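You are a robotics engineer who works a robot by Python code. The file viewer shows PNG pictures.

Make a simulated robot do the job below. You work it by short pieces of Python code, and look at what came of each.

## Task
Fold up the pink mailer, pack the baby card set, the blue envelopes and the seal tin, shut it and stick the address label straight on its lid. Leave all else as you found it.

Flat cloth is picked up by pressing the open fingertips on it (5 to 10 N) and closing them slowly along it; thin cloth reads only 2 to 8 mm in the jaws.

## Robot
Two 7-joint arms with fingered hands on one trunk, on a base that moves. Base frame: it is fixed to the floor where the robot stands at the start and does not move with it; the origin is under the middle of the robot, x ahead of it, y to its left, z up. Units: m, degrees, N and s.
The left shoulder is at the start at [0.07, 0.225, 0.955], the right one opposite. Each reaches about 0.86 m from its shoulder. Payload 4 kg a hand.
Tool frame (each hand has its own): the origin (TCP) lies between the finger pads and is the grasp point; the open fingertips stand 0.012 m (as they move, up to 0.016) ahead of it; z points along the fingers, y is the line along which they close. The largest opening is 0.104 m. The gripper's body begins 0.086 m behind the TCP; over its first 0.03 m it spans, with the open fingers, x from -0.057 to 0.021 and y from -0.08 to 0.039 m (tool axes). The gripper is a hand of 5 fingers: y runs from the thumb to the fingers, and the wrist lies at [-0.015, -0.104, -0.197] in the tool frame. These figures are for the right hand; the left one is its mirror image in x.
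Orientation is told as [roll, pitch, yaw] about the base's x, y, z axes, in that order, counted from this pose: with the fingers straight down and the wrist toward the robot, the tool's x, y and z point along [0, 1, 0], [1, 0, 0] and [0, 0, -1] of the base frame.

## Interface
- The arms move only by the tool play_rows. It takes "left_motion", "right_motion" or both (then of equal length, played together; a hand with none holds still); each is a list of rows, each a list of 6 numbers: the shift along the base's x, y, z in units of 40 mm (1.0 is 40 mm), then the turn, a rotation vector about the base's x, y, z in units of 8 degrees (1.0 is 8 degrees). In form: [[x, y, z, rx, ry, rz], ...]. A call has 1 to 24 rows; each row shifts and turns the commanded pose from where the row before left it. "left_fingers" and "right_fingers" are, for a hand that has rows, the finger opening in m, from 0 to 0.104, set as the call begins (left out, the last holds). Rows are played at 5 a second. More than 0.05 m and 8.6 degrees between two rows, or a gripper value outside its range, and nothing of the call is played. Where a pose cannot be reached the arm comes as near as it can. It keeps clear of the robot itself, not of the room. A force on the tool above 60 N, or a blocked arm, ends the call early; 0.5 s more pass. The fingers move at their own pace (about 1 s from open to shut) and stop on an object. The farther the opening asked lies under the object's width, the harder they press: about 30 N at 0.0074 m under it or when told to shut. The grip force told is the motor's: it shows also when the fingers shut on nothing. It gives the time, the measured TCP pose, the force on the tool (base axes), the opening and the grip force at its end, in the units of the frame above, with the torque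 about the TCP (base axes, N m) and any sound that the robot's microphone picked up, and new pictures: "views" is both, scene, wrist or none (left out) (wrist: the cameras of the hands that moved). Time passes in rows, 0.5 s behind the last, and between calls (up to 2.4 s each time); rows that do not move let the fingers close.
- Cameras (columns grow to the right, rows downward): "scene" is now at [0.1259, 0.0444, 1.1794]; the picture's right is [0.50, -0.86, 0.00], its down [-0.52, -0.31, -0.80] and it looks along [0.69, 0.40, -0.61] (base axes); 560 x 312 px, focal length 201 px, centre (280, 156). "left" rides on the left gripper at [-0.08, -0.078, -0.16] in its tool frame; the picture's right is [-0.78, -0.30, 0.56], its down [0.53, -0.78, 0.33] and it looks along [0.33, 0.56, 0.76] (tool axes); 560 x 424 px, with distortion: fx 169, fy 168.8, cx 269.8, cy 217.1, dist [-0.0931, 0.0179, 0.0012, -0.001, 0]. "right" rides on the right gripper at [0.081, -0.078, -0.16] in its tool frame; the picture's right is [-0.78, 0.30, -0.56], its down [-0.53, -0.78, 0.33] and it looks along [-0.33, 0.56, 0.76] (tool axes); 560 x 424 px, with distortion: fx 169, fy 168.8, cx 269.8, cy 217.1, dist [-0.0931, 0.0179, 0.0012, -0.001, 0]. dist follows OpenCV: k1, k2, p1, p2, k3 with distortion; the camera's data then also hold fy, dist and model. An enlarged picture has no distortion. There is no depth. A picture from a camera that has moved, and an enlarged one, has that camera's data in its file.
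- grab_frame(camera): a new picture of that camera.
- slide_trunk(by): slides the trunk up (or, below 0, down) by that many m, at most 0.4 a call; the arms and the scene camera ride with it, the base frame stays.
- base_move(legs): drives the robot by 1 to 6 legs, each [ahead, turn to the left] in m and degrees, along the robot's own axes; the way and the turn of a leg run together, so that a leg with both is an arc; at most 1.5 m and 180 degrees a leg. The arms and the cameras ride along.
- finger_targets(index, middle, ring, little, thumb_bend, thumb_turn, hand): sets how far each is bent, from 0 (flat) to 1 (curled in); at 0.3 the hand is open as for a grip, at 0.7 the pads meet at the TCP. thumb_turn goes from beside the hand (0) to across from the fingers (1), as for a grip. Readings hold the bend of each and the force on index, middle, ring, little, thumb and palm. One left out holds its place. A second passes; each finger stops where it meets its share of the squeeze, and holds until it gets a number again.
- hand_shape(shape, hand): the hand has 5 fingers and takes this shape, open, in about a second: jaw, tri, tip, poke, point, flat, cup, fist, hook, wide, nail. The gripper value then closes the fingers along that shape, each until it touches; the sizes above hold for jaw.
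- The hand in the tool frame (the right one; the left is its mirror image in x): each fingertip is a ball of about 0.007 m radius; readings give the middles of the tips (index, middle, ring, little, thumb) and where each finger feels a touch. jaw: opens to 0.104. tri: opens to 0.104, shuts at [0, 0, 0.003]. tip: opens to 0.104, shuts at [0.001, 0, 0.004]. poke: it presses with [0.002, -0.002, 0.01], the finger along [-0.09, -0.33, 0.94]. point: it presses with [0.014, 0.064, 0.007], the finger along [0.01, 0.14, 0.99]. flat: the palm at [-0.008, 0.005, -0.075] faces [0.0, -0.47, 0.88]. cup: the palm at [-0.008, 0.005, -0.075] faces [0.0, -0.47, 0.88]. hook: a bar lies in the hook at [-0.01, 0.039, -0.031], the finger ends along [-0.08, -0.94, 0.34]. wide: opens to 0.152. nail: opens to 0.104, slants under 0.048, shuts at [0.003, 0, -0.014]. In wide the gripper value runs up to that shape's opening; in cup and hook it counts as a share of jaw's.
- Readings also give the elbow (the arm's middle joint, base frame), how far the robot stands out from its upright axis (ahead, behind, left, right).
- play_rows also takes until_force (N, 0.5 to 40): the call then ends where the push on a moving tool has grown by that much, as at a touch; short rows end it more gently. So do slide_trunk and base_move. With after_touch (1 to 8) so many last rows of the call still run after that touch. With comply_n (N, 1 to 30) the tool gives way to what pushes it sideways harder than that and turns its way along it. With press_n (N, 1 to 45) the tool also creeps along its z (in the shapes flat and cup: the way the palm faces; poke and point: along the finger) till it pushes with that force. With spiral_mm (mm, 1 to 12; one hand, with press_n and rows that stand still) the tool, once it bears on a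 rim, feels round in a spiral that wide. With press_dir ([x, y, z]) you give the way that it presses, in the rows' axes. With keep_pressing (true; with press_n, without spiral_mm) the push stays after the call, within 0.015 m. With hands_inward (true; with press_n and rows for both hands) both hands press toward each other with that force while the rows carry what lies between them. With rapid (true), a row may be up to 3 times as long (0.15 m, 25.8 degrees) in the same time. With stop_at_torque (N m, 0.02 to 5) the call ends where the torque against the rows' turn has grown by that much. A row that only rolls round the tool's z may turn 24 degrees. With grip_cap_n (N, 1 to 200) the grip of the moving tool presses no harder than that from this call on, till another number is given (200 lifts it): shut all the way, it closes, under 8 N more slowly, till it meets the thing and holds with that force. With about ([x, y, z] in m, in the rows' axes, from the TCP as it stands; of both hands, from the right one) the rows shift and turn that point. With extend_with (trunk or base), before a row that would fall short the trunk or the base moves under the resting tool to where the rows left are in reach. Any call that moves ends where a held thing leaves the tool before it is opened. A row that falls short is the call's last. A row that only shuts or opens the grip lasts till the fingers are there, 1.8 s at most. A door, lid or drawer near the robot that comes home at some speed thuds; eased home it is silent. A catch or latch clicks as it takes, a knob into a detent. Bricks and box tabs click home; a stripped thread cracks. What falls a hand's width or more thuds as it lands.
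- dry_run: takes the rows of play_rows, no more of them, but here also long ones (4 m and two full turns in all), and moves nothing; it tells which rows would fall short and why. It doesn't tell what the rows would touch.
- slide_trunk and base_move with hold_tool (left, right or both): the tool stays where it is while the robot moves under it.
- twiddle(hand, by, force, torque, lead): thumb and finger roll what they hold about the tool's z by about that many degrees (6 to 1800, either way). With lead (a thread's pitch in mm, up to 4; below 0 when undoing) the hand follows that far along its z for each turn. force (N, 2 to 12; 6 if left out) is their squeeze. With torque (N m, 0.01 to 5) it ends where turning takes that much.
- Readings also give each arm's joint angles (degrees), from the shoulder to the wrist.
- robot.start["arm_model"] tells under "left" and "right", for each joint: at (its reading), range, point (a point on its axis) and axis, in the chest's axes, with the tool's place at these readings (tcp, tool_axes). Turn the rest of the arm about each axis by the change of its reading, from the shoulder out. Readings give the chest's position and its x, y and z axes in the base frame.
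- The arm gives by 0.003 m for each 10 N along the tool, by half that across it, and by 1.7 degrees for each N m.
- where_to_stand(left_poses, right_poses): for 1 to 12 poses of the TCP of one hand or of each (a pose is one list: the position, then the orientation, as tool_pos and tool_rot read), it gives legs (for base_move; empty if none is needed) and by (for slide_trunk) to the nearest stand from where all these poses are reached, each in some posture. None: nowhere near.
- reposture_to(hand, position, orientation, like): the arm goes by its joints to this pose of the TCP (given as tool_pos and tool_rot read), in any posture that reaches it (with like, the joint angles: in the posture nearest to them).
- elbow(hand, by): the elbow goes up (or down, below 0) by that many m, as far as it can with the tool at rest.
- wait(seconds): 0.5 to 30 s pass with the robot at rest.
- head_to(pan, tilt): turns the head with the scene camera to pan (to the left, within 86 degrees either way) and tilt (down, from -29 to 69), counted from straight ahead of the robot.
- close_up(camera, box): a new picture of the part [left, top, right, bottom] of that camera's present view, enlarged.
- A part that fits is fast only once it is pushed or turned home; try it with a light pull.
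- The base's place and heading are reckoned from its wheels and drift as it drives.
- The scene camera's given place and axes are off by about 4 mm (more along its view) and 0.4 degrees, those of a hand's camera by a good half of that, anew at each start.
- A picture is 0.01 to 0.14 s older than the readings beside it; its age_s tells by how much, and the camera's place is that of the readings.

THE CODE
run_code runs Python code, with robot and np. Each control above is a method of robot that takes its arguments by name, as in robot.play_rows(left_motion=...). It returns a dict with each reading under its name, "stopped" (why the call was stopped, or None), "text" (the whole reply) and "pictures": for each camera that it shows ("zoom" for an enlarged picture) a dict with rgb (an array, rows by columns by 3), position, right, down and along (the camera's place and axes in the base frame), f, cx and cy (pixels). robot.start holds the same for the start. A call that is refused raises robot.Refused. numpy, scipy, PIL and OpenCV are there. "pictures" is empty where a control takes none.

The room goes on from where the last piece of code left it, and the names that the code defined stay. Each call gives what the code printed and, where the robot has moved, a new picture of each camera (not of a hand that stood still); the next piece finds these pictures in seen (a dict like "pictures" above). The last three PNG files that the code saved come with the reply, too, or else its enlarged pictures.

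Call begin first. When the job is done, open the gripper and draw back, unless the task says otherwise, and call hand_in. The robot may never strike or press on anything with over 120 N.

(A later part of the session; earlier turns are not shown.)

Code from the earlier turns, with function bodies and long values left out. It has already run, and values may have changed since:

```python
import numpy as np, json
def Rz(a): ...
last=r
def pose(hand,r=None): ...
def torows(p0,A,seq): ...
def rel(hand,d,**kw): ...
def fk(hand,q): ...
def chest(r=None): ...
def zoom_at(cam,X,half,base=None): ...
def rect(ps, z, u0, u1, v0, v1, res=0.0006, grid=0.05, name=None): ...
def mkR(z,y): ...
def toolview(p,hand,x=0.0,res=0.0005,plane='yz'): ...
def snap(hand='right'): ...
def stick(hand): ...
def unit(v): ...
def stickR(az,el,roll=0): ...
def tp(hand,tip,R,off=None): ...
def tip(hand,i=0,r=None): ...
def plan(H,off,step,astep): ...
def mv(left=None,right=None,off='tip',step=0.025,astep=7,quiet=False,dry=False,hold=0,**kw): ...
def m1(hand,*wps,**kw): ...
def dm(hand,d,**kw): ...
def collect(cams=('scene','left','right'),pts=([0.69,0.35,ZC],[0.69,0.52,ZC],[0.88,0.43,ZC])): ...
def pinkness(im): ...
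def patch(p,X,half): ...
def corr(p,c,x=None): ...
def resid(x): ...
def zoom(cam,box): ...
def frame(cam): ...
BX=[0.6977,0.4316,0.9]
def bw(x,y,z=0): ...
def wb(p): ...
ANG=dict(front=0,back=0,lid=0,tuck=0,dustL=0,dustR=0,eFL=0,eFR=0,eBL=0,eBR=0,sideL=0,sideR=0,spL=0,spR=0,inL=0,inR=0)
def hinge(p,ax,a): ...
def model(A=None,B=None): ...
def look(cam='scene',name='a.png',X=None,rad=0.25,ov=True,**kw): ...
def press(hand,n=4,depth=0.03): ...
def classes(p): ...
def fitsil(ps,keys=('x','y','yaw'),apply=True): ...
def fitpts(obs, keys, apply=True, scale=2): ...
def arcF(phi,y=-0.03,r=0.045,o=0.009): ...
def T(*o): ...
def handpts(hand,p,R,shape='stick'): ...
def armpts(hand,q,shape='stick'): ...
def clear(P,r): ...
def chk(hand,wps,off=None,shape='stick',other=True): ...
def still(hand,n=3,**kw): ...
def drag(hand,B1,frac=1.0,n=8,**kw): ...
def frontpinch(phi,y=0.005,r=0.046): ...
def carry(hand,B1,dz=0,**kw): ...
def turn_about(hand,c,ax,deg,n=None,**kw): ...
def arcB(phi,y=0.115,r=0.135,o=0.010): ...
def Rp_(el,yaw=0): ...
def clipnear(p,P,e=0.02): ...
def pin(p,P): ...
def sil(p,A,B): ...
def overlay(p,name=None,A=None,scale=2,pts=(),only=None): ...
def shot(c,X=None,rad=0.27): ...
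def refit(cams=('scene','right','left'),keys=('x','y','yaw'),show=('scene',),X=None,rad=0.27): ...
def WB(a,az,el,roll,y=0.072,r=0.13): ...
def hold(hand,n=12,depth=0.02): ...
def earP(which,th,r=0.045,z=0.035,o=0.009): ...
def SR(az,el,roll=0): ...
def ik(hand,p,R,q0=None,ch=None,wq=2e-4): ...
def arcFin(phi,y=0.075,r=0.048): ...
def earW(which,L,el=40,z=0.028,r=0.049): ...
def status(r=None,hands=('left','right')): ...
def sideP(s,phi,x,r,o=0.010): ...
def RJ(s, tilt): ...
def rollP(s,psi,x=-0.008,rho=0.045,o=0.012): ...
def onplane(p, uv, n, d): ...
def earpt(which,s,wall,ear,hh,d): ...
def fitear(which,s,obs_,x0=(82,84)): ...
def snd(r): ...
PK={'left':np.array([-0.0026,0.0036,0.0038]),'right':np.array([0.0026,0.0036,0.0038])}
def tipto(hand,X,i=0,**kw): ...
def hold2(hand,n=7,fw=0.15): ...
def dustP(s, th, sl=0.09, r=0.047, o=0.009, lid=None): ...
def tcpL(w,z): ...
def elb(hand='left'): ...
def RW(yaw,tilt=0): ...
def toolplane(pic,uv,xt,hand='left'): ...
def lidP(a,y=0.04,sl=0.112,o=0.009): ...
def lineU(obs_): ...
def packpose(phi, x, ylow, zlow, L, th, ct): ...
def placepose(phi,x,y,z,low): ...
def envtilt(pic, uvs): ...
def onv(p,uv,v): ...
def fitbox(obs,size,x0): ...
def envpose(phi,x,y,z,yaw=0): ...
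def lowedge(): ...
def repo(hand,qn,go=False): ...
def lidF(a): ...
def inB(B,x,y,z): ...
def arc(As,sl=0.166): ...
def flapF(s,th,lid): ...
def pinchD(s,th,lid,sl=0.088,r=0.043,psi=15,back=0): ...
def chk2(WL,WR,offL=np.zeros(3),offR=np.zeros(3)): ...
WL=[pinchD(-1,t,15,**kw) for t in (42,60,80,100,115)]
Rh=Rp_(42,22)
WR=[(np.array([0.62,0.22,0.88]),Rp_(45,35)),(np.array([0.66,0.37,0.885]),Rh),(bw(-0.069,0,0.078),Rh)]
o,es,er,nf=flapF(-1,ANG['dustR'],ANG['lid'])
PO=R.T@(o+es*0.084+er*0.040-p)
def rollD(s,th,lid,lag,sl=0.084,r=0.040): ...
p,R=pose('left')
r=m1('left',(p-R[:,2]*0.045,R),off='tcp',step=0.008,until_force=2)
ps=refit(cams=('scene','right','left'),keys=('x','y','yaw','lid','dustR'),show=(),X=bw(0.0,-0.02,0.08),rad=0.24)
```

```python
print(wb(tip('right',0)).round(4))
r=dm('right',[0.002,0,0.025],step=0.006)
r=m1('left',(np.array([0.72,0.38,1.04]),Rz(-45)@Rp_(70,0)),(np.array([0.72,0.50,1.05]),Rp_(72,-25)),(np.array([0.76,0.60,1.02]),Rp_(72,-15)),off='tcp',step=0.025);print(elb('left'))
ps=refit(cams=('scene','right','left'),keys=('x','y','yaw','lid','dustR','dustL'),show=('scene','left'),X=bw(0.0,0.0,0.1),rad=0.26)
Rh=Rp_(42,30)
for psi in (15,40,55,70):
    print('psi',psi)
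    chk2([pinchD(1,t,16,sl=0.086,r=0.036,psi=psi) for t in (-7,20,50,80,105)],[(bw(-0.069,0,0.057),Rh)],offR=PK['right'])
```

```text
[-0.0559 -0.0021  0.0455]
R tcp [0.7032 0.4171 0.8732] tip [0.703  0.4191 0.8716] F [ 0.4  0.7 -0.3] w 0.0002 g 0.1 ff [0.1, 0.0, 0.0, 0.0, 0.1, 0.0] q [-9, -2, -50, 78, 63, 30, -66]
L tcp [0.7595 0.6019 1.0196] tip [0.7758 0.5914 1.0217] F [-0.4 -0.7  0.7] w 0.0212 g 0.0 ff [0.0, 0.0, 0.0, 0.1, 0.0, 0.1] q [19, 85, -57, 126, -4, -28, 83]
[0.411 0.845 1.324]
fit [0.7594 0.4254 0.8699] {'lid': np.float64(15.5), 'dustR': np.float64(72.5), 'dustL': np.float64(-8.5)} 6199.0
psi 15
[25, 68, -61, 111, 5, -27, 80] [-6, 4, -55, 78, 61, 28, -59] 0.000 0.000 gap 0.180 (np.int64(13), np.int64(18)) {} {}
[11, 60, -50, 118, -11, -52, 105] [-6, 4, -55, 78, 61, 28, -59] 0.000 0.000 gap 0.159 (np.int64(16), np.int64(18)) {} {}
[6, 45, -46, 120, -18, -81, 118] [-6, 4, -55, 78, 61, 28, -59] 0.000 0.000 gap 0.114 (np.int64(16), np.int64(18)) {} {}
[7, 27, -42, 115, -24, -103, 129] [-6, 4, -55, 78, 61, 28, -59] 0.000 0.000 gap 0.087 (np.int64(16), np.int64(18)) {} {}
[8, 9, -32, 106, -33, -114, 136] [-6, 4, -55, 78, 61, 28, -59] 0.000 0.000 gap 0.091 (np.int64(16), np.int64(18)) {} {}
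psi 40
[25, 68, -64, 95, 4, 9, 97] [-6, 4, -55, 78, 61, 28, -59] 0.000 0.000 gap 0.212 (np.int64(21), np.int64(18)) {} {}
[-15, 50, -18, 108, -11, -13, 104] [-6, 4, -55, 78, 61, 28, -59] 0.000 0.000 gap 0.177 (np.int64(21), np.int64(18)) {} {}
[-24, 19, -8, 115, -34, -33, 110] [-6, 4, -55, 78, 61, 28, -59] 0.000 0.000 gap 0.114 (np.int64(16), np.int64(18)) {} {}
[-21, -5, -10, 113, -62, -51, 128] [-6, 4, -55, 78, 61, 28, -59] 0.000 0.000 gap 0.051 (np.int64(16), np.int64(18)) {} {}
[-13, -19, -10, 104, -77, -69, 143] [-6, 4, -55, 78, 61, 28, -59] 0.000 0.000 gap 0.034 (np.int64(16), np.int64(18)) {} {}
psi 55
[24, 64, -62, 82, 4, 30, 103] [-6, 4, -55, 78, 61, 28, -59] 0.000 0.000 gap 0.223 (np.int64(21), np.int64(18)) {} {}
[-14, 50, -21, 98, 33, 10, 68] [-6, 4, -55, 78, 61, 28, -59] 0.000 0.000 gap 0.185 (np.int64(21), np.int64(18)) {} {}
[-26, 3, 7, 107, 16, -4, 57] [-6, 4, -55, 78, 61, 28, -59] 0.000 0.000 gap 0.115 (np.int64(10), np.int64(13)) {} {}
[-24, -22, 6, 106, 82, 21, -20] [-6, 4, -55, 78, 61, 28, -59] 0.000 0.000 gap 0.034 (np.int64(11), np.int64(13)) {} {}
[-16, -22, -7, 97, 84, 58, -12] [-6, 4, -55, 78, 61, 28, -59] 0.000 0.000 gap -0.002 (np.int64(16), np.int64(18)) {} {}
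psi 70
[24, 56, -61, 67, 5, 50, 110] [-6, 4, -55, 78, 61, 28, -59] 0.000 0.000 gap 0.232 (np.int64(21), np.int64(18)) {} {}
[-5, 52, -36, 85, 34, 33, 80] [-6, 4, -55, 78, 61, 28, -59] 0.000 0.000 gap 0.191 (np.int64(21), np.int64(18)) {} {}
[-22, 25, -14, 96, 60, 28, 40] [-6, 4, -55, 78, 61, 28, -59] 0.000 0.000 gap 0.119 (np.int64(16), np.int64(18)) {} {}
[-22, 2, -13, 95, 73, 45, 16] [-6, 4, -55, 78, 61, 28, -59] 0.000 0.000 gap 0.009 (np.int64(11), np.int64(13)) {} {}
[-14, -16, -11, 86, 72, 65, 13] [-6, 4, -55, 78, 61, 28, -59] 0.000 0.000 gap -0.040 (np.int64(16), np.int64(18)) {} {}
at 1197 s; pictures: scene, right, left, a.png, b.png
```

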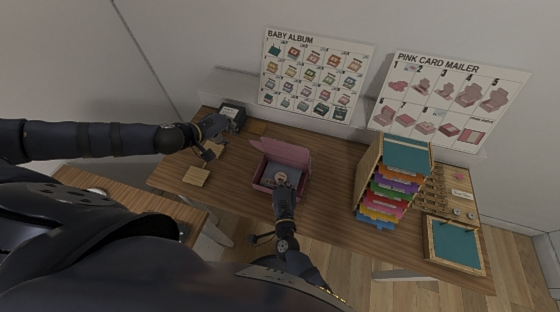

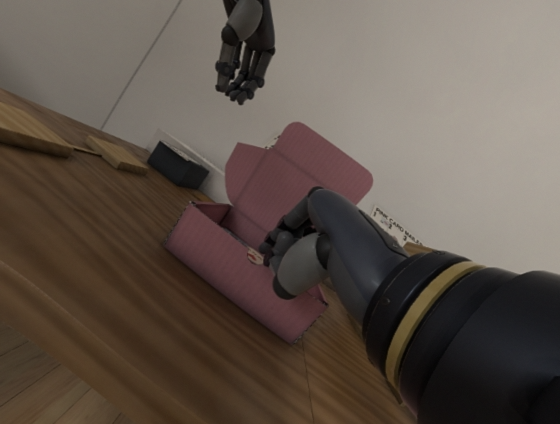

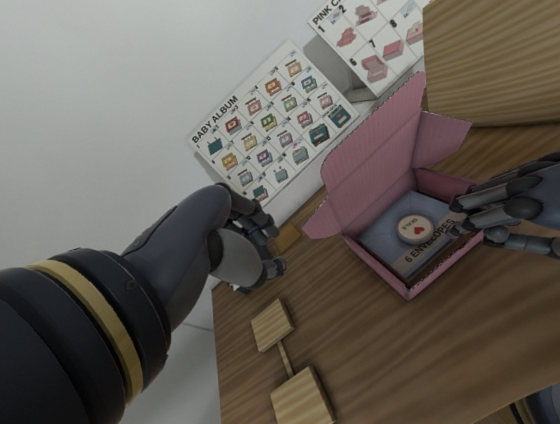

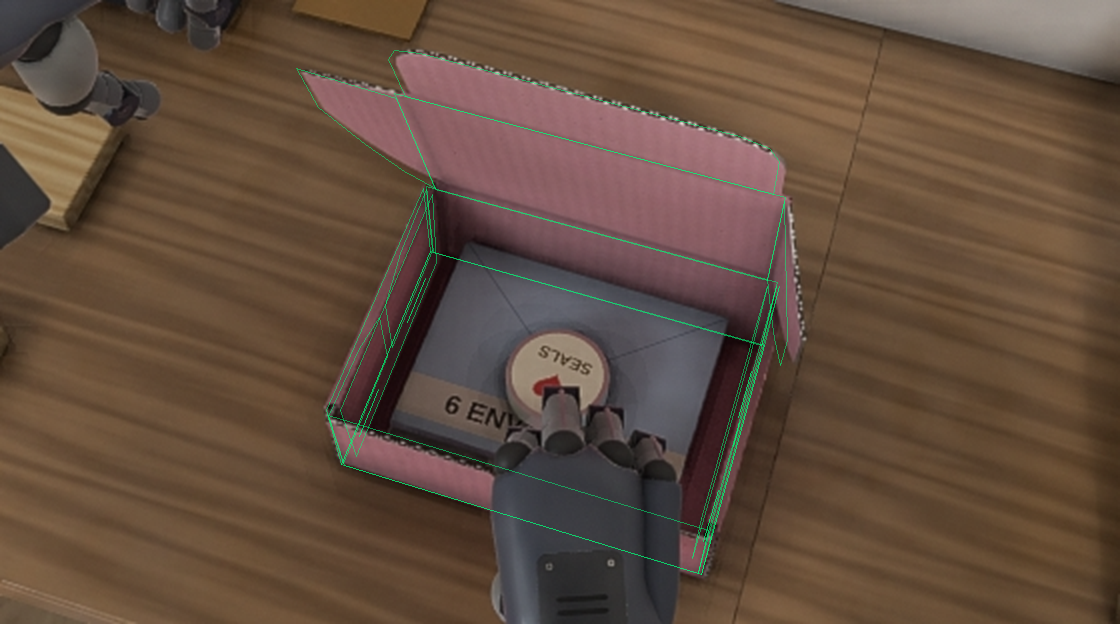

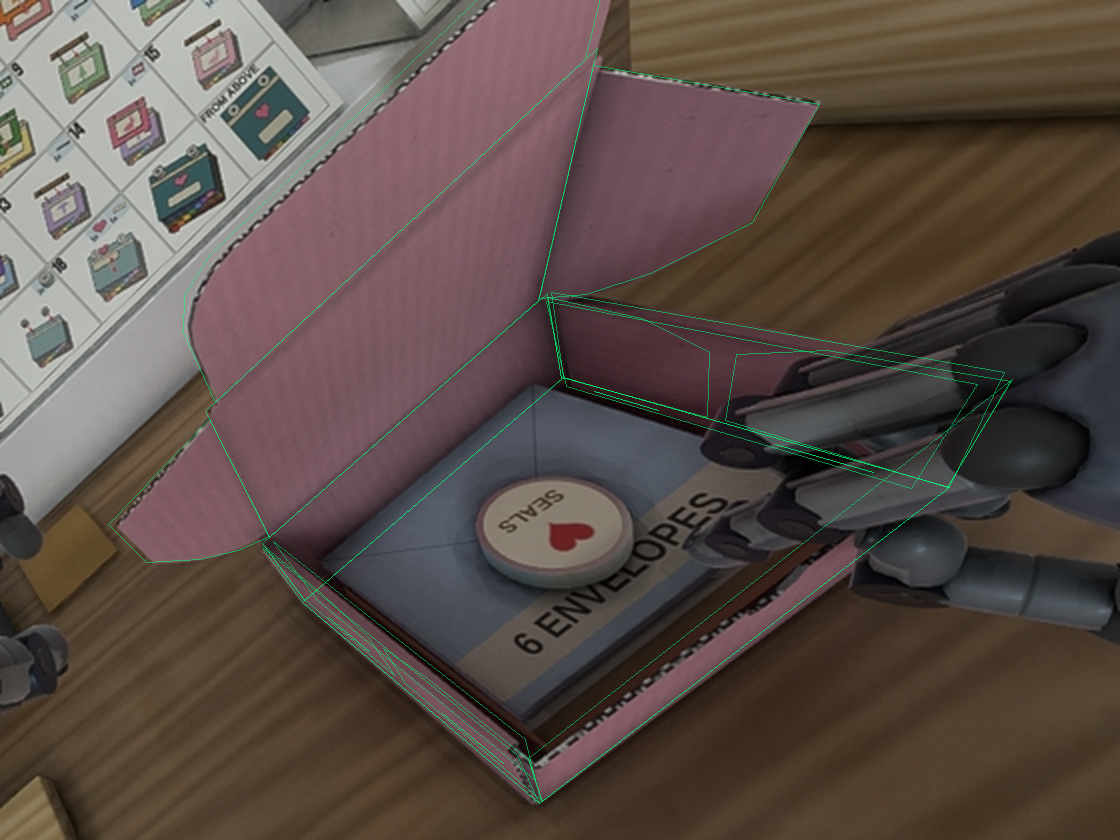

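```python
Rh=Rp_(48,32);kw=dict(sl=0.092,r=0.028,psi=30)
chk2([pinchD(1,-8,15.5,back=0.06,**kw)]+[pinchD(1,t,15,**kw) for t in (-8,20,50,80,108)],[(bw(-0.0705,0,0.057),Rh)],offR=PK['right'])
r=m1('right',(bw(-0.0705,0,0.072),Rh),off=PK['right'],step=0.005,astep=3,hold=2,quiet=True)
r=tipto('right',bw(-0.0705,0,0.068),step=0.003,hold=1,quiet=True)
r=dm('right',[0,0,-0.014],step=0.002,until_force=1.5,quiet=True)
r=still('right',6,press_n=4,press_dir=[0,0,-1],keep_pressing=True);print(wb(tip('right',0)).round(4))
r=m1('left',pinchD(1,-8,15.5,back=0.07,**kw),off='tcp',step=0.02,left_fingers=0.03)
r=m1('left',pinchD(1,-8,15.5,back=0.02,**kw),off='tcp',step=0.01,until_force=1.5,hold=1)
Xf=pinchD(1,-8,15.5,**kw)[0]
f1=look('left','a.png',X=Xf,rad=0.1,ov=True);f2=look('right','b.png',X=Xf,rad=0.12,ov=True);f3=look('scene','c.png',X=Xf,rad=0.18,ov=True)
```

```text
[48, 80, -84, 110, 18, -3, 85] [-11, 1, -46, 84, 69, 14, -74] 0.000 0.000 gap 0.236 (np.int64(21), np.int64(18)) {} {}
[33, 70, -71, 104, 11, -6, 87] [-11, 1, -46, 84, 69, 14, -74] 0.000 0.000 gap 0.194 (np.int64(21), np.int64(18)) {} {}
[1, 62, -41, 115, -17, -33, 118] [-11, 1, -46, 84, 69, 14, -74] 0.000 0.000 gap 0.164 (np.int64(21), np.int64(18)) {} {}
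[-5, 45, -37, 119, -28, -64, 128] [-11, 1, -46, 84, 69, 14, -74] 0.000 0.000 gap 0.111 (np.int64(16), np.int64(18)) {} {}
[-3, 24, -36, 115, -38, -89, 135] [-11, 1, -46, 84, 69, 14, -74] 0.000 0.000 gap 0.068 (np.int64(16), np.int64(18)) {} {}
[4, 7, -32, 105, -45, -107, 145] [-11, 1, -46, 84, 69, 14, -74] 0.000 0.000 gap 0.066 (np.int64(16), np.int64(18)) {} {}
R tcp [0.6912 0.4228 0.8622] tip [0.6908 0.4248 0.8591] F [-0.5 -0.6  0.6] w 0.0002 g 0.0 ff [1.0, 0.0, 0.0, 0.1, 0.0, 0.0] q [-11, 0, -46, 83, 68, 13, -73]
  >> stopped in row 6 (right hand): the force on the tool changed by as much as was asked; the commanded pose now lies on the row's line, as far along as the tool got ["stopped in row 6 (right hand): the force on the tool changed by as much as was asked; the commanded pose now lies on the row's line, as far along as the tool got"]
R tcp [0.6912 0.4228 0.8629] tip [0.6897 0.4255 0.86  ] F [ 0.  -0.8  2.9] w 0.0002 g 0.0 ff [6.1, 0.0, 0.1, 0.1, 0.1, 0.1] q [-10, 0, -46, 83, 68, 14, -72]
[-0.0698  0.0011  0.0585]
L tcp [0.7929 0.5759 1.0155] tip [0.8133 0.5659 1.0205] F [-0.1  0.  -0.3] w 0.0297 g 0.0 ff [0.0, 0.1, 0.0, 0.0, 0.0, 0.0] q [42, 81, -77, 110, 40, -4, 63]
L tcp [0.8026 0.555  0.9776] tip [0.8232 0.5452 0.9825] F [ 0.   0.1 -0.3] w 0.0297 g 0.0 ff [0.0, 0.0, 0.0, 0.0, 0.1, 0.0] q [27, 73, -63, 106, 30, -7, 67]
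at 1206 s; pictures: scene, right, left, a.png, b.png, c.png
```

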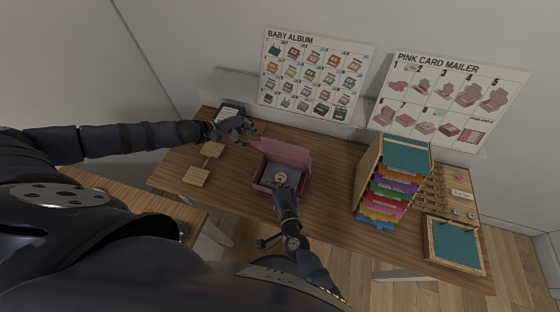

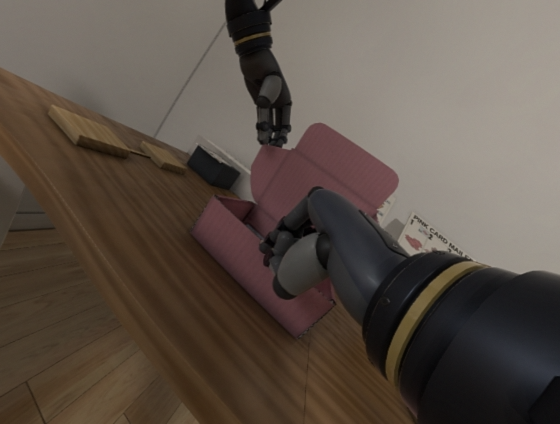

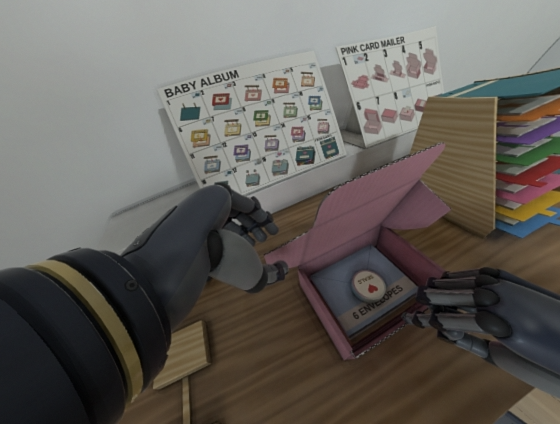

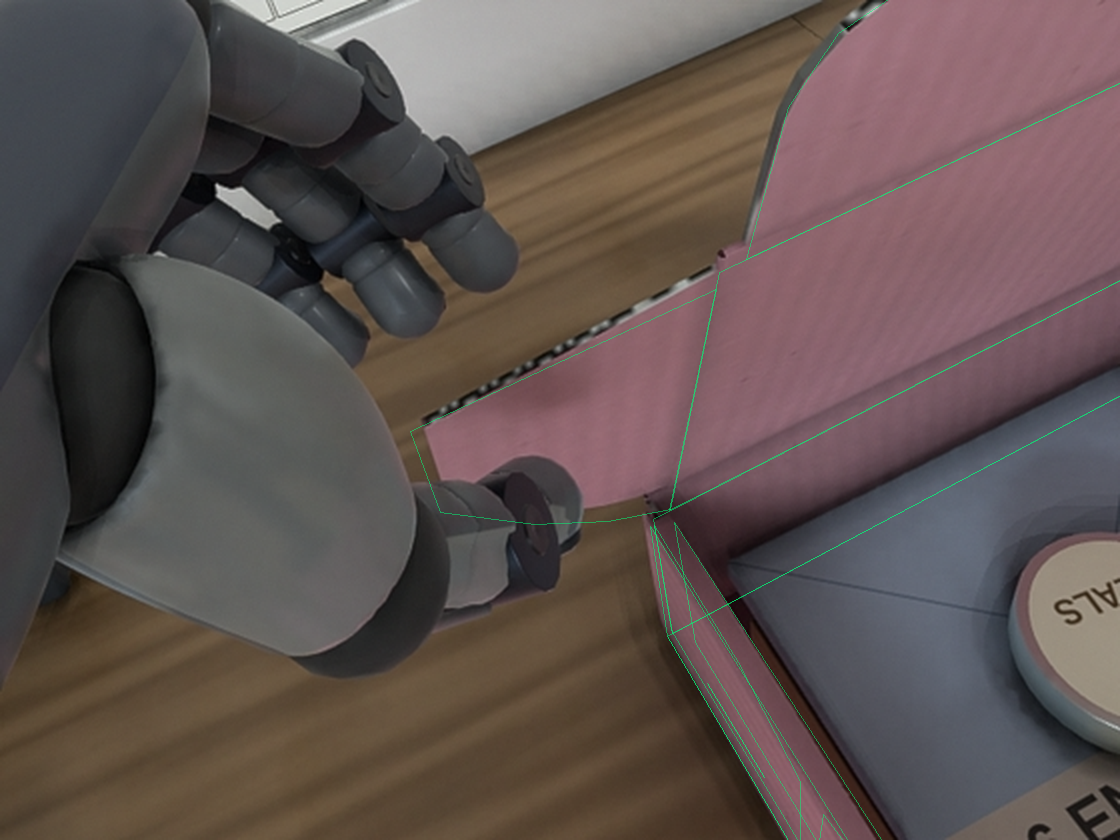

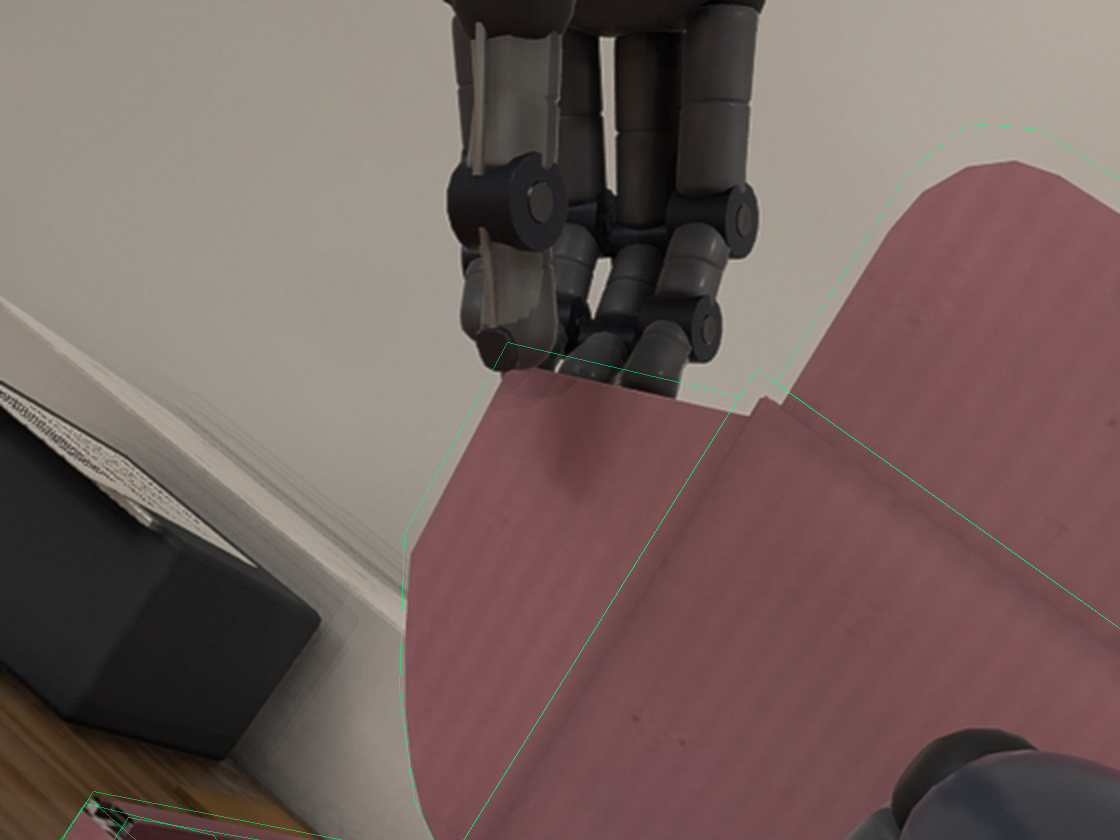

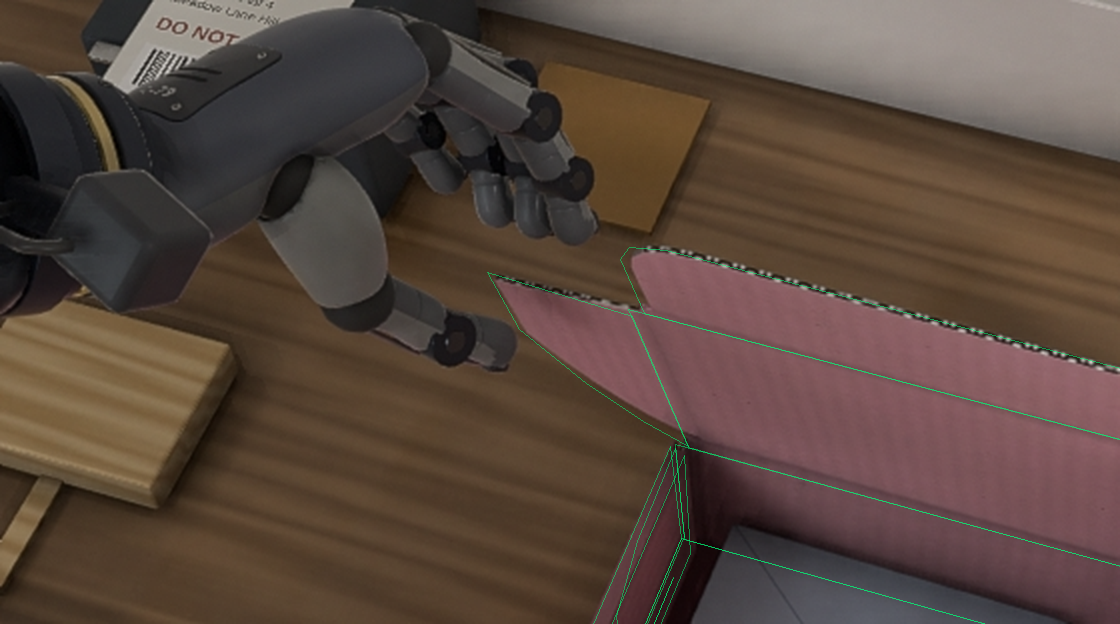

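```python
ps=refit(cams=('scene','right','left'),keys=('x','y','yaw','lid','dustL'),show=(),X=bw(0.0,0.03,0.1),rad=0.24)
l0,d0=ANG['lid'],ANG['dustL'];kw=dict(sl=0.090,r=0.028,psi=30)
r=m1('left',pinchD(1,d0,l0,**kw),off='tcp',step=0.006,until_force=1.5,hold=1)
r=still('left',5,left_fingers=0.0,grip_cap_n=22)
p,R=pose('left');o,es,er,nf=flapF(1,d0,l0);PO=R.T@(o+es*0.090+er*0.028-p);print(PO)
def rollD(s,th,lid,lag):
    o,es,er,nf=flapF(s,th,lid);return o+es*kw['sl']+er*kw['r'],pinchD(s,th+lag,lid,**kw)[1]
r=m1('left',*[rollD(1,t,l0,g) for t,g in ((5,2),(18,4),(32,5),(46,5),(60,5))],off=PO,step=0.004,astep=4,hold=2);print(snd(r),last['left_moment'],elb('left'));status(r,['right'])
ANG['dustL']=60
ps=refit(cams=('scene','right','left'),keys=('x','y','yaw','lid','dustL'),show=('scene','right','left'),X=bw(0.0,0.03,0.1),rad=0.24)
```

```text
fit [0.7591 0.4236 0.5595] {'lid': np.float64(15.1), 'dustL': np.float64(-8.7)} 7083.0
L tcp [0.8084 0.541  0.9574] tip [0.8288 0.5307 0.9621] F [-0.4 -0.1 -1.3] w 0.0297 g 0.0 ff [0.0, 0.0, 0.0, 0.1, 0.0, 0.0] q [31, 69, -68, 103, 32, -6, 64]
L tcp [0.8083 0.5409 0.96  ] tip [0.8137 0.5314 0.9622] F [-0.   0.5  0.1] w 0.0 g 21.7 ff [11.9, 5.8, 2.3, 0.1, 20.2, 0.1] q [30, 69, -67, 103, 31, -6, 64]
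[ 0.0011 -0.0022  0.0049]
L tcp [0.7758 0.5289 0.9518] tip [0.7838 0.5314 0.9546] F [-2.1 -2.5  1.7] w 0.0 g 22.2 ff [8.2, 6.3, 5.8, 0.1, 23.2, 0.0] q [-17, 9, -13, 118, -40, -59, 106]
[] [0.11, -0.03, -0.1] [0.302 0.57  1.046]
R tcp [0.6906 0.4227 0.8482] tip [0.695  0.428  0.8474] F [2.1 1.  3. ] w 0.0002 g 0.0 ff [3.8, 0.1, 0.0, 0.0, 0.0, 0.1] q [-8, 1, -49, 79, 66, 17, -68]
fit [0.7528 0.4285 1.6454] {'lid': np.float64(11.9), 'dustL': np.float64(65.1)} 5180.0
at 1215 s; pictures: scene, right, left, a.png, b.png, c.png
```

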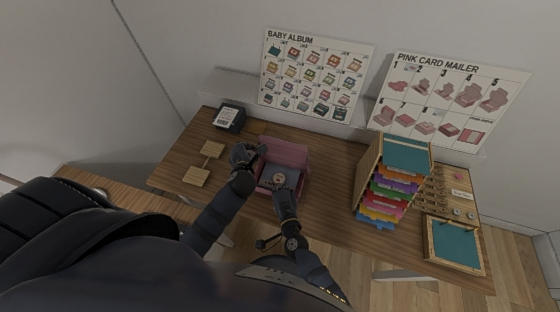

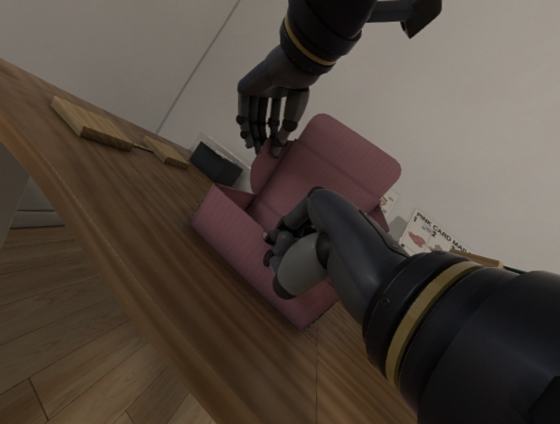

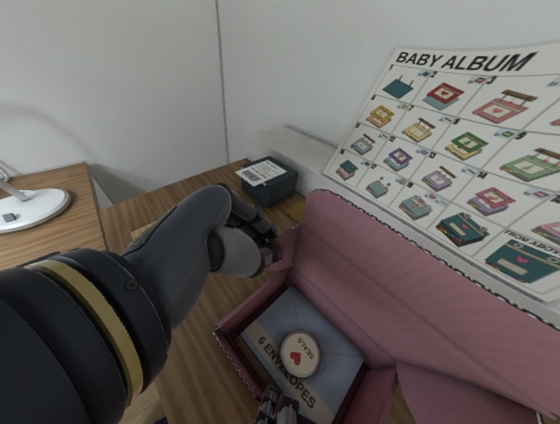

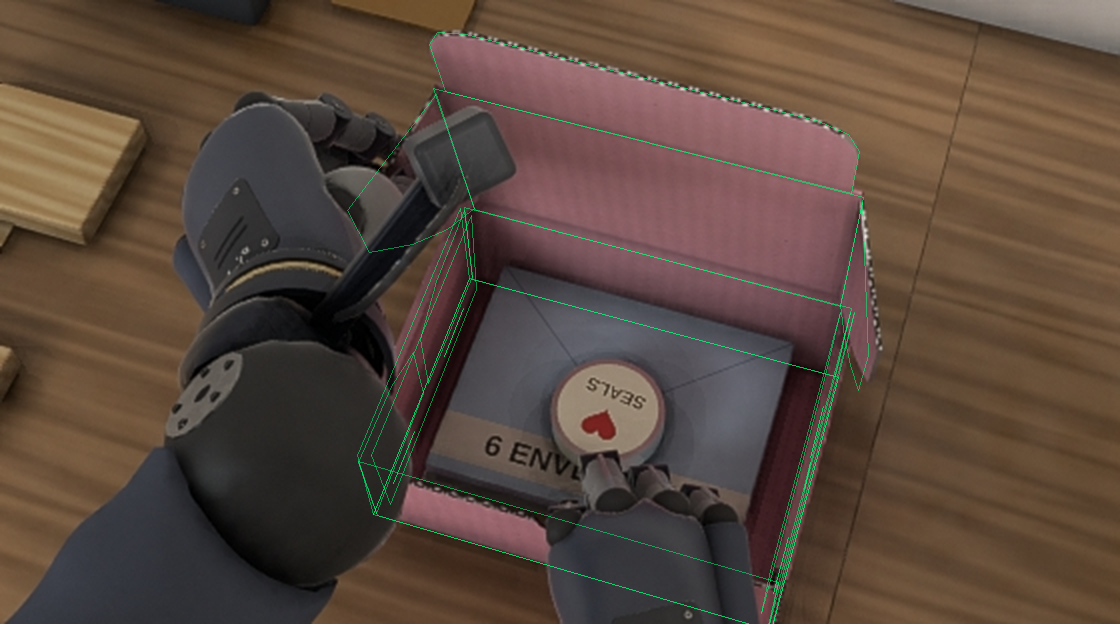

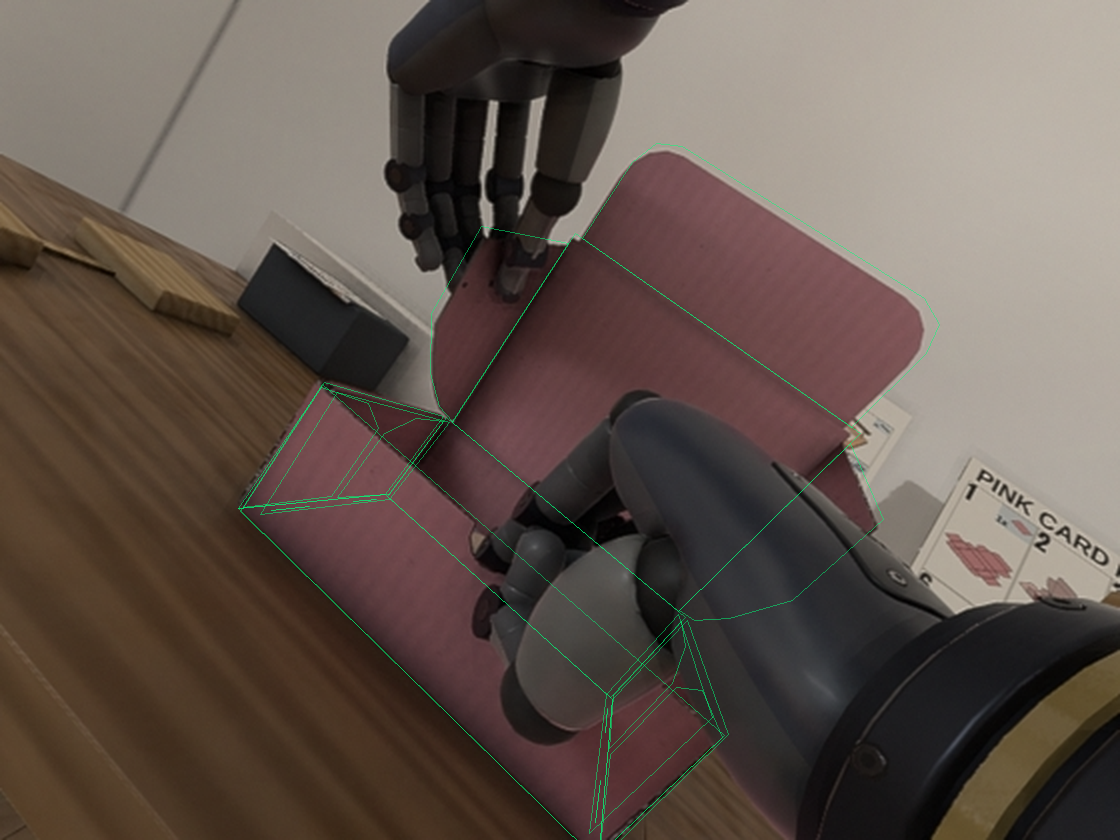

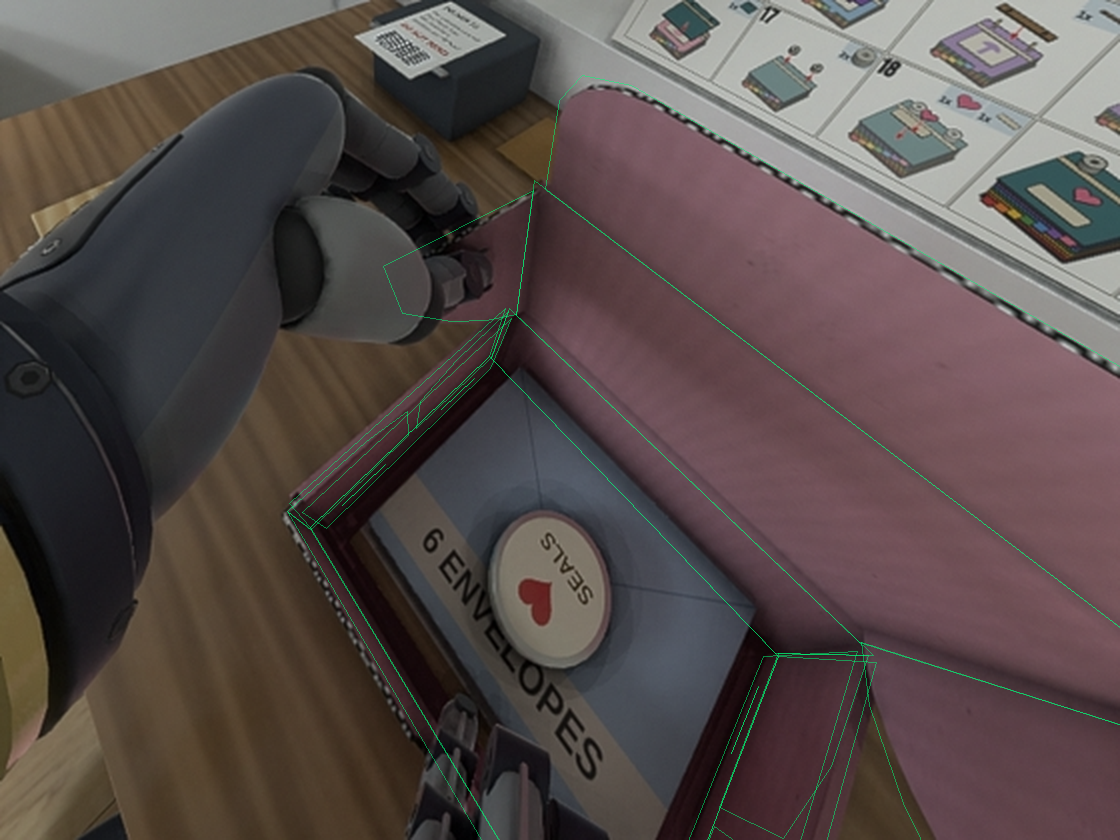

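```python
r=dm('right',[0,0,0.003],step=0.002,hold=2);status(r,['left'])
ps=refit(cams=('scene','right','left'),keys=('x','y','yaw','lid','dustL'),show=(),X=bw(0.0,0.03,0.1),rad=0.24)
def regrip(s,key):
    global PO,RO
    p,R=pose('left');o,es,er,nf=flapF(s,ANG[key],ANG['lid']);t=(tip('left',4)-o);print('thumb in flap',(t@es).round(4),(t@er).round(4),(t@nf).round(4))
    F=np.c_[es,er,nf];return F.T@(p-o),F.T@R
pf,Rf=regrip(1,'dustL');l0,d0=ANG['lid'],ANG['dustL']
def follow(s,th,lid):
    o,es,er,nf=flapF(s,th,lid);F=np.c_[es,er,nf];return o+F@pf,F@Rf
W=[follow(1,t,l0) for t in np.linspace(d0,103,4)[1:]]
chk2(W,[pose('right')])
r=m1('left',*W,off='tcp',step=0.004,astep=3.5,hold=3);print(snd(r),last['left_moment'],elb('left'));status(r,['right'])
ANG['dustL']=103
ps=refit(cams=('scene','right','left'),keys=('x','y','yaw','lid','dustL'),show=('scene','right','left'),X=bw(0.0,0.03,0.1),rad=0.24)
```

```text
R tcp [0.6898 0.4215 0.8493] tip [0.6926 0.4258 0.8482] F [2.2 1.  1.5] w 0.0002 g 0.0 ff [3.2, 0.0, 0.0, 0.0, 0.1, 0.0] q [-8, 1, -49, 80, 66, 17, -68]
L tcp [0.7758 0.5292 0.9518] tip [0.7838 0.5318 0.9546] F [-1.9 -1.3  2.4] w 0.0 g 21.6 ff [8.0, 6.3, 5.5, 0.0, 21.9, 0.1] q [-17, 9, -13, 118, -40, -59, 106]
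fit [0.753  0.429  2.2706] {'lid': np.float64(11.6), 'dustL': np.float64(68.5)} 4946.0
thumb in flap 0.0886 0.0248 0.0046
[-15, 1, -13, 116, -50, -65, 112] [-8, 1, -49, 80, 66, 17, -68] 0.000 0.000 gap 0.079 (np.int64(16), np.int64(18)) {} {}
[-12, -6, -14, 112, -58, -72, 118] [-8, 1, -49, 80, 66, 17, -68] 0.000 0.000 gap 0.070 (np.int64(16), np.int64(18)) {} {}
[-8, -13, -13, 107, -65, -79, 125] [-8, 1, -49, 80, 66, 17, -68] 0.000 0.000 gap 0.068 (np.int64(8), np.int64(13)) {} {}
L tcp [0.7732 0.5115 0.9524] tip [0.7781 0.5177 0.9533] F [-1.5 -1.9  2.2] w 0.0 g 21.5 ff [8.4, 5.9, 4.5, 0.0, 20.8, 0.1] q [-3, 4, -27, 108, -53, -96, 135]
[] [0.04, -0.04, -0.07] [0.381 0.535 1.029]
R tcp [0.69   0.4214 0.8496] tip [0.6928 0.4256 0.8485] F [2.2 2.1 1.9] w 0.0002 g 0.1 ff [3.3, 0.0, 0.0, 0.0, 0.1, 0.0] q [-8, 1, -49, 80, 66, 17, -68]
fit [0.7535 0.4301 2.0573] {'lid': np.float64(12.2), 'dustL': np.float64(105.6)} 3929.0
at 1219 s; pictures: scene, left, a.png, b.png, c.png
```

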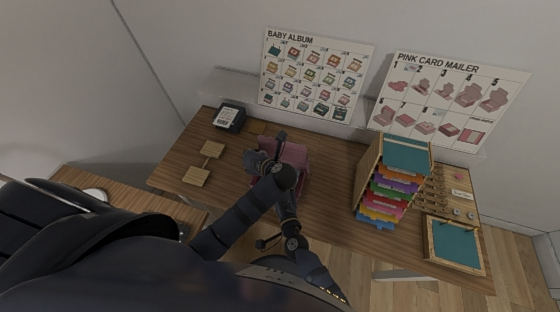

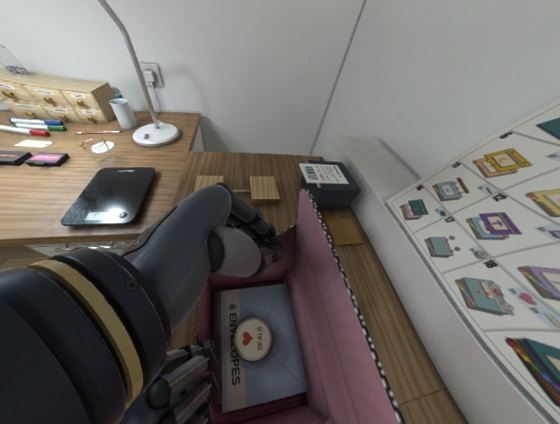

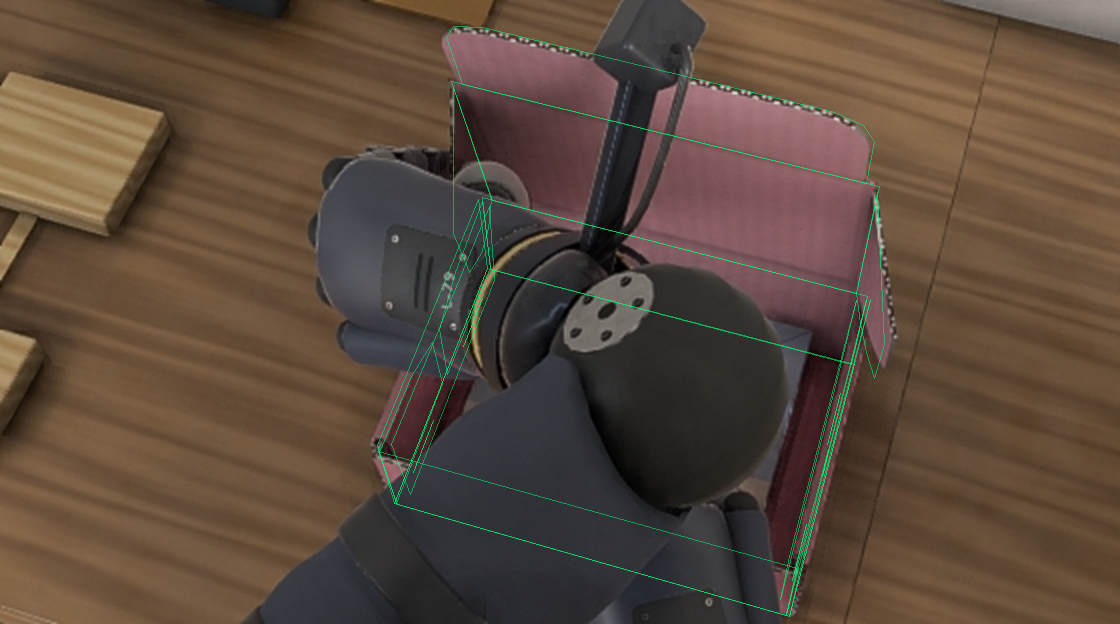

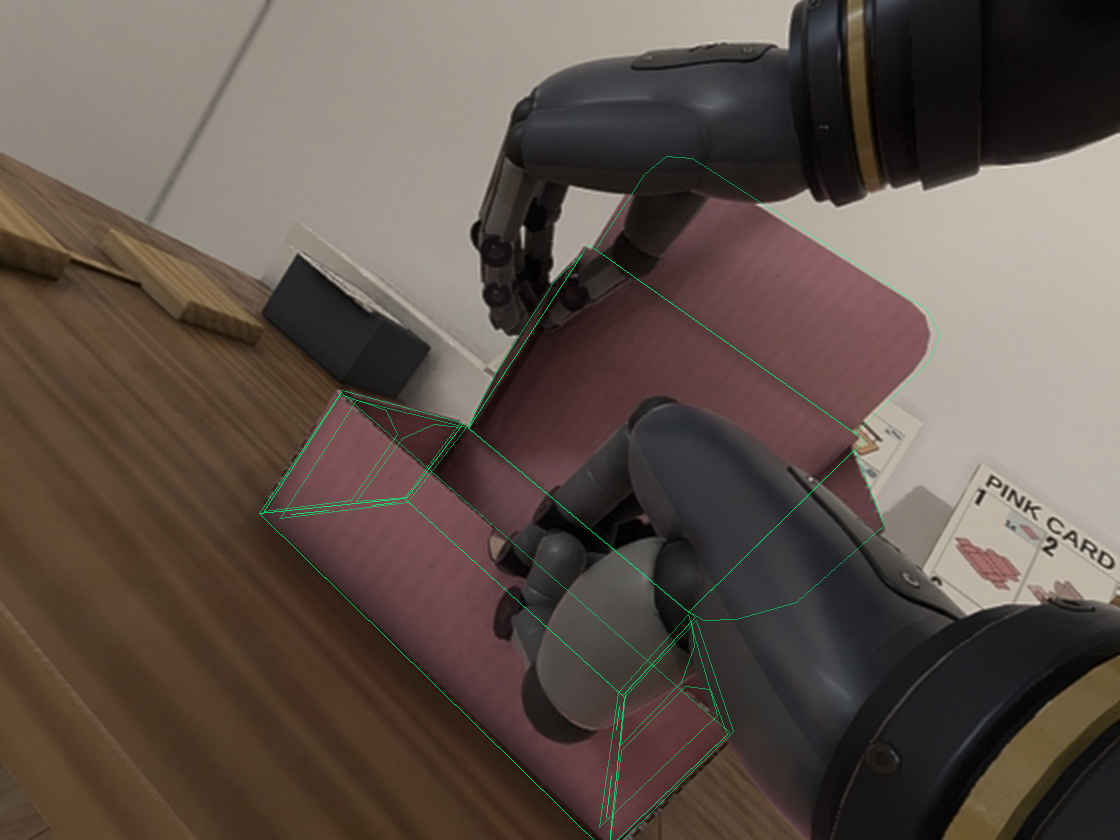

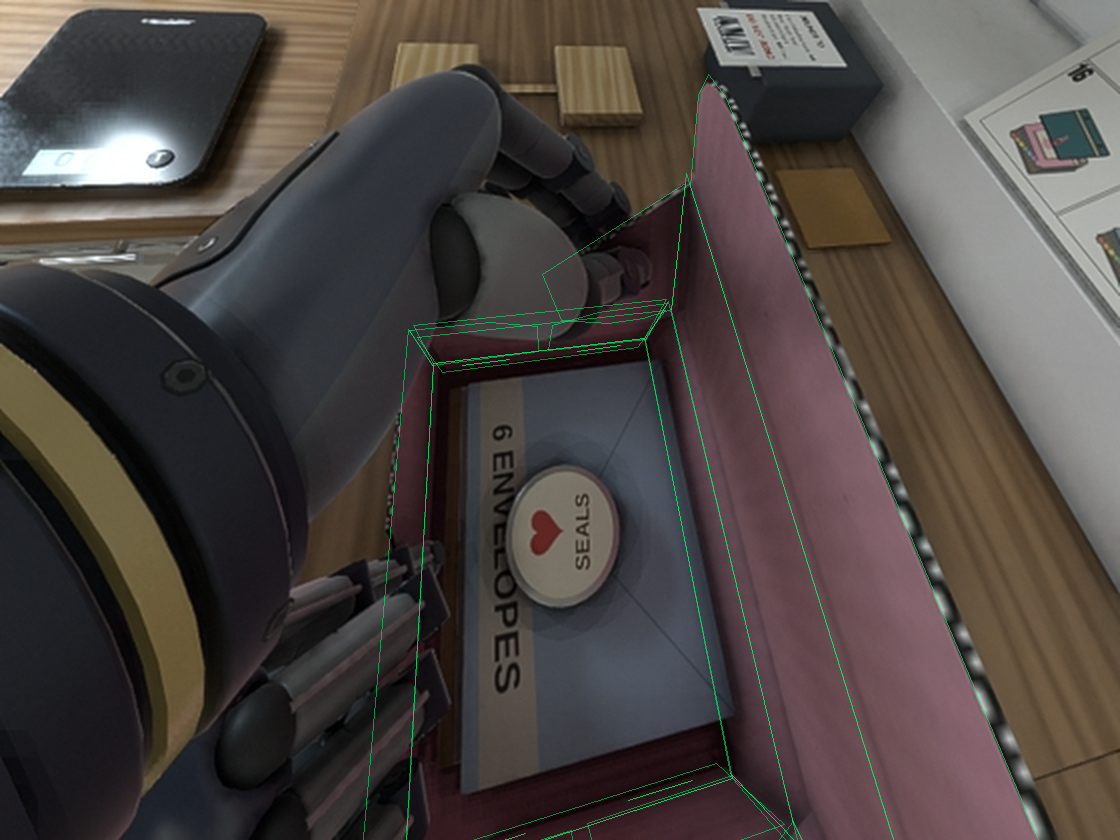

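```python
r=m1('left',*[follow(1,t,l0) for t in (88,73)],off='tcp',step=0.004,astep=4,hold=1)
r=dm('right',[0.003,0,0.012],step=0.003);r=dm('right',[-0.005,0,0.02],step=0.008,quiet=True)
r=still('left',3,left_fingers=0.022)
p,R=pose('left');r=m1('left',(p-R[:,2]*0.05,R),off='tcp',step=0.008,until_force=2)
r=m1('right',(np.array([0.64,0.30,0.88]),Rp_(50,40)),(np.array([0.66,0.22,0.89]),Rp_(55,50)),off=PK['right'],step=0.02)
r=m1('left',(np.array([0.74,0.57,1.04]),Rp_(75,10)),off='tcp',step=0.02);print(elb('left'))
ANG['dustL']=73
ps=refit(cams=('scene','right','left'),keys=('x','y','yaw','lid','dustL','dustR','tuck'),show=('scene','right','left'),X=bw(0.0,0.0,0.1),rad=0.24)
```

```text
L tcp [0.7759 0.5291 0.9538] tip [0.7832 0.5321 0.9552] F [-1.8 -2.7  5.1] w 0.0 g 22.1 ff [8.0, 5.9, 4.9, 0.0, 22.3, 0.0] q [-9, 25, -29, 118, -38, -76, 126]
R tcp [0.6944 0.4221 0.8605] tip [0.6955 0.4252 0.8588] F [ 1.2  1.3 -0.1] w 0.0002 g 0.1 ff [1.1, 0.0, 0.1, 0.0, 0.0, 0.1] q [-10, 0, -45, 83, 67, 13, -72]
L tcp [0.7774 0.5307 0.9513] tip [0.7908 0.5452 0.954 ] F [-0.3 -0.3  0.6] w 0.0241 g 0.1 ff [0.0, 0.0, 0.0, 0.0, 0.0, 0.0] q [-9, 25, -29, 117, -38, -76, 126]
L tcp [0.7438 0.5388 0.9868] tip [0.7573 0.5534 0.9895] F [-0.3 -0.4  0.1] w 0.0241 g 0.0 ff [0.0, 0.0, 0.0, 0.0, 0.0, 0.0] q [-14, 29, -28, 128, -37, -81, 124]
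R tcp [0.6604 0.2147 0.8932] tip [0.6604 0.2178 0.8912] F [-0.7  0.3  0.3] w 0.0002 g 0.1 ff [0.0, 0.0, 0.0, 0.0, 0.0, 0.0] q [4, 50, -61, 108, 75, 8, -45]
L tcp [0.7407 0.5683 1.0385] tip [0.7604 0.565  1.0387] F [-0.2 -0.   0. ] w 0.0241 g 0.0 ff [0.0, 0.1, 0.0, 0.0, 0.0, 0.0] q [1, 63, -31, 138, 2, -73, 74]
[0.405 0.811 1.206]
fit [0.7578 0.4346 1.8594] {'lid': np.float64(13.5), 'dustL': np.float64(72.5), 'dustR': np.float64(70.3), 'tuck': np.float64(3.7)} 7241.0
at 1234 s; pictures: scene, right, left, a.png, b.png, c.png
```

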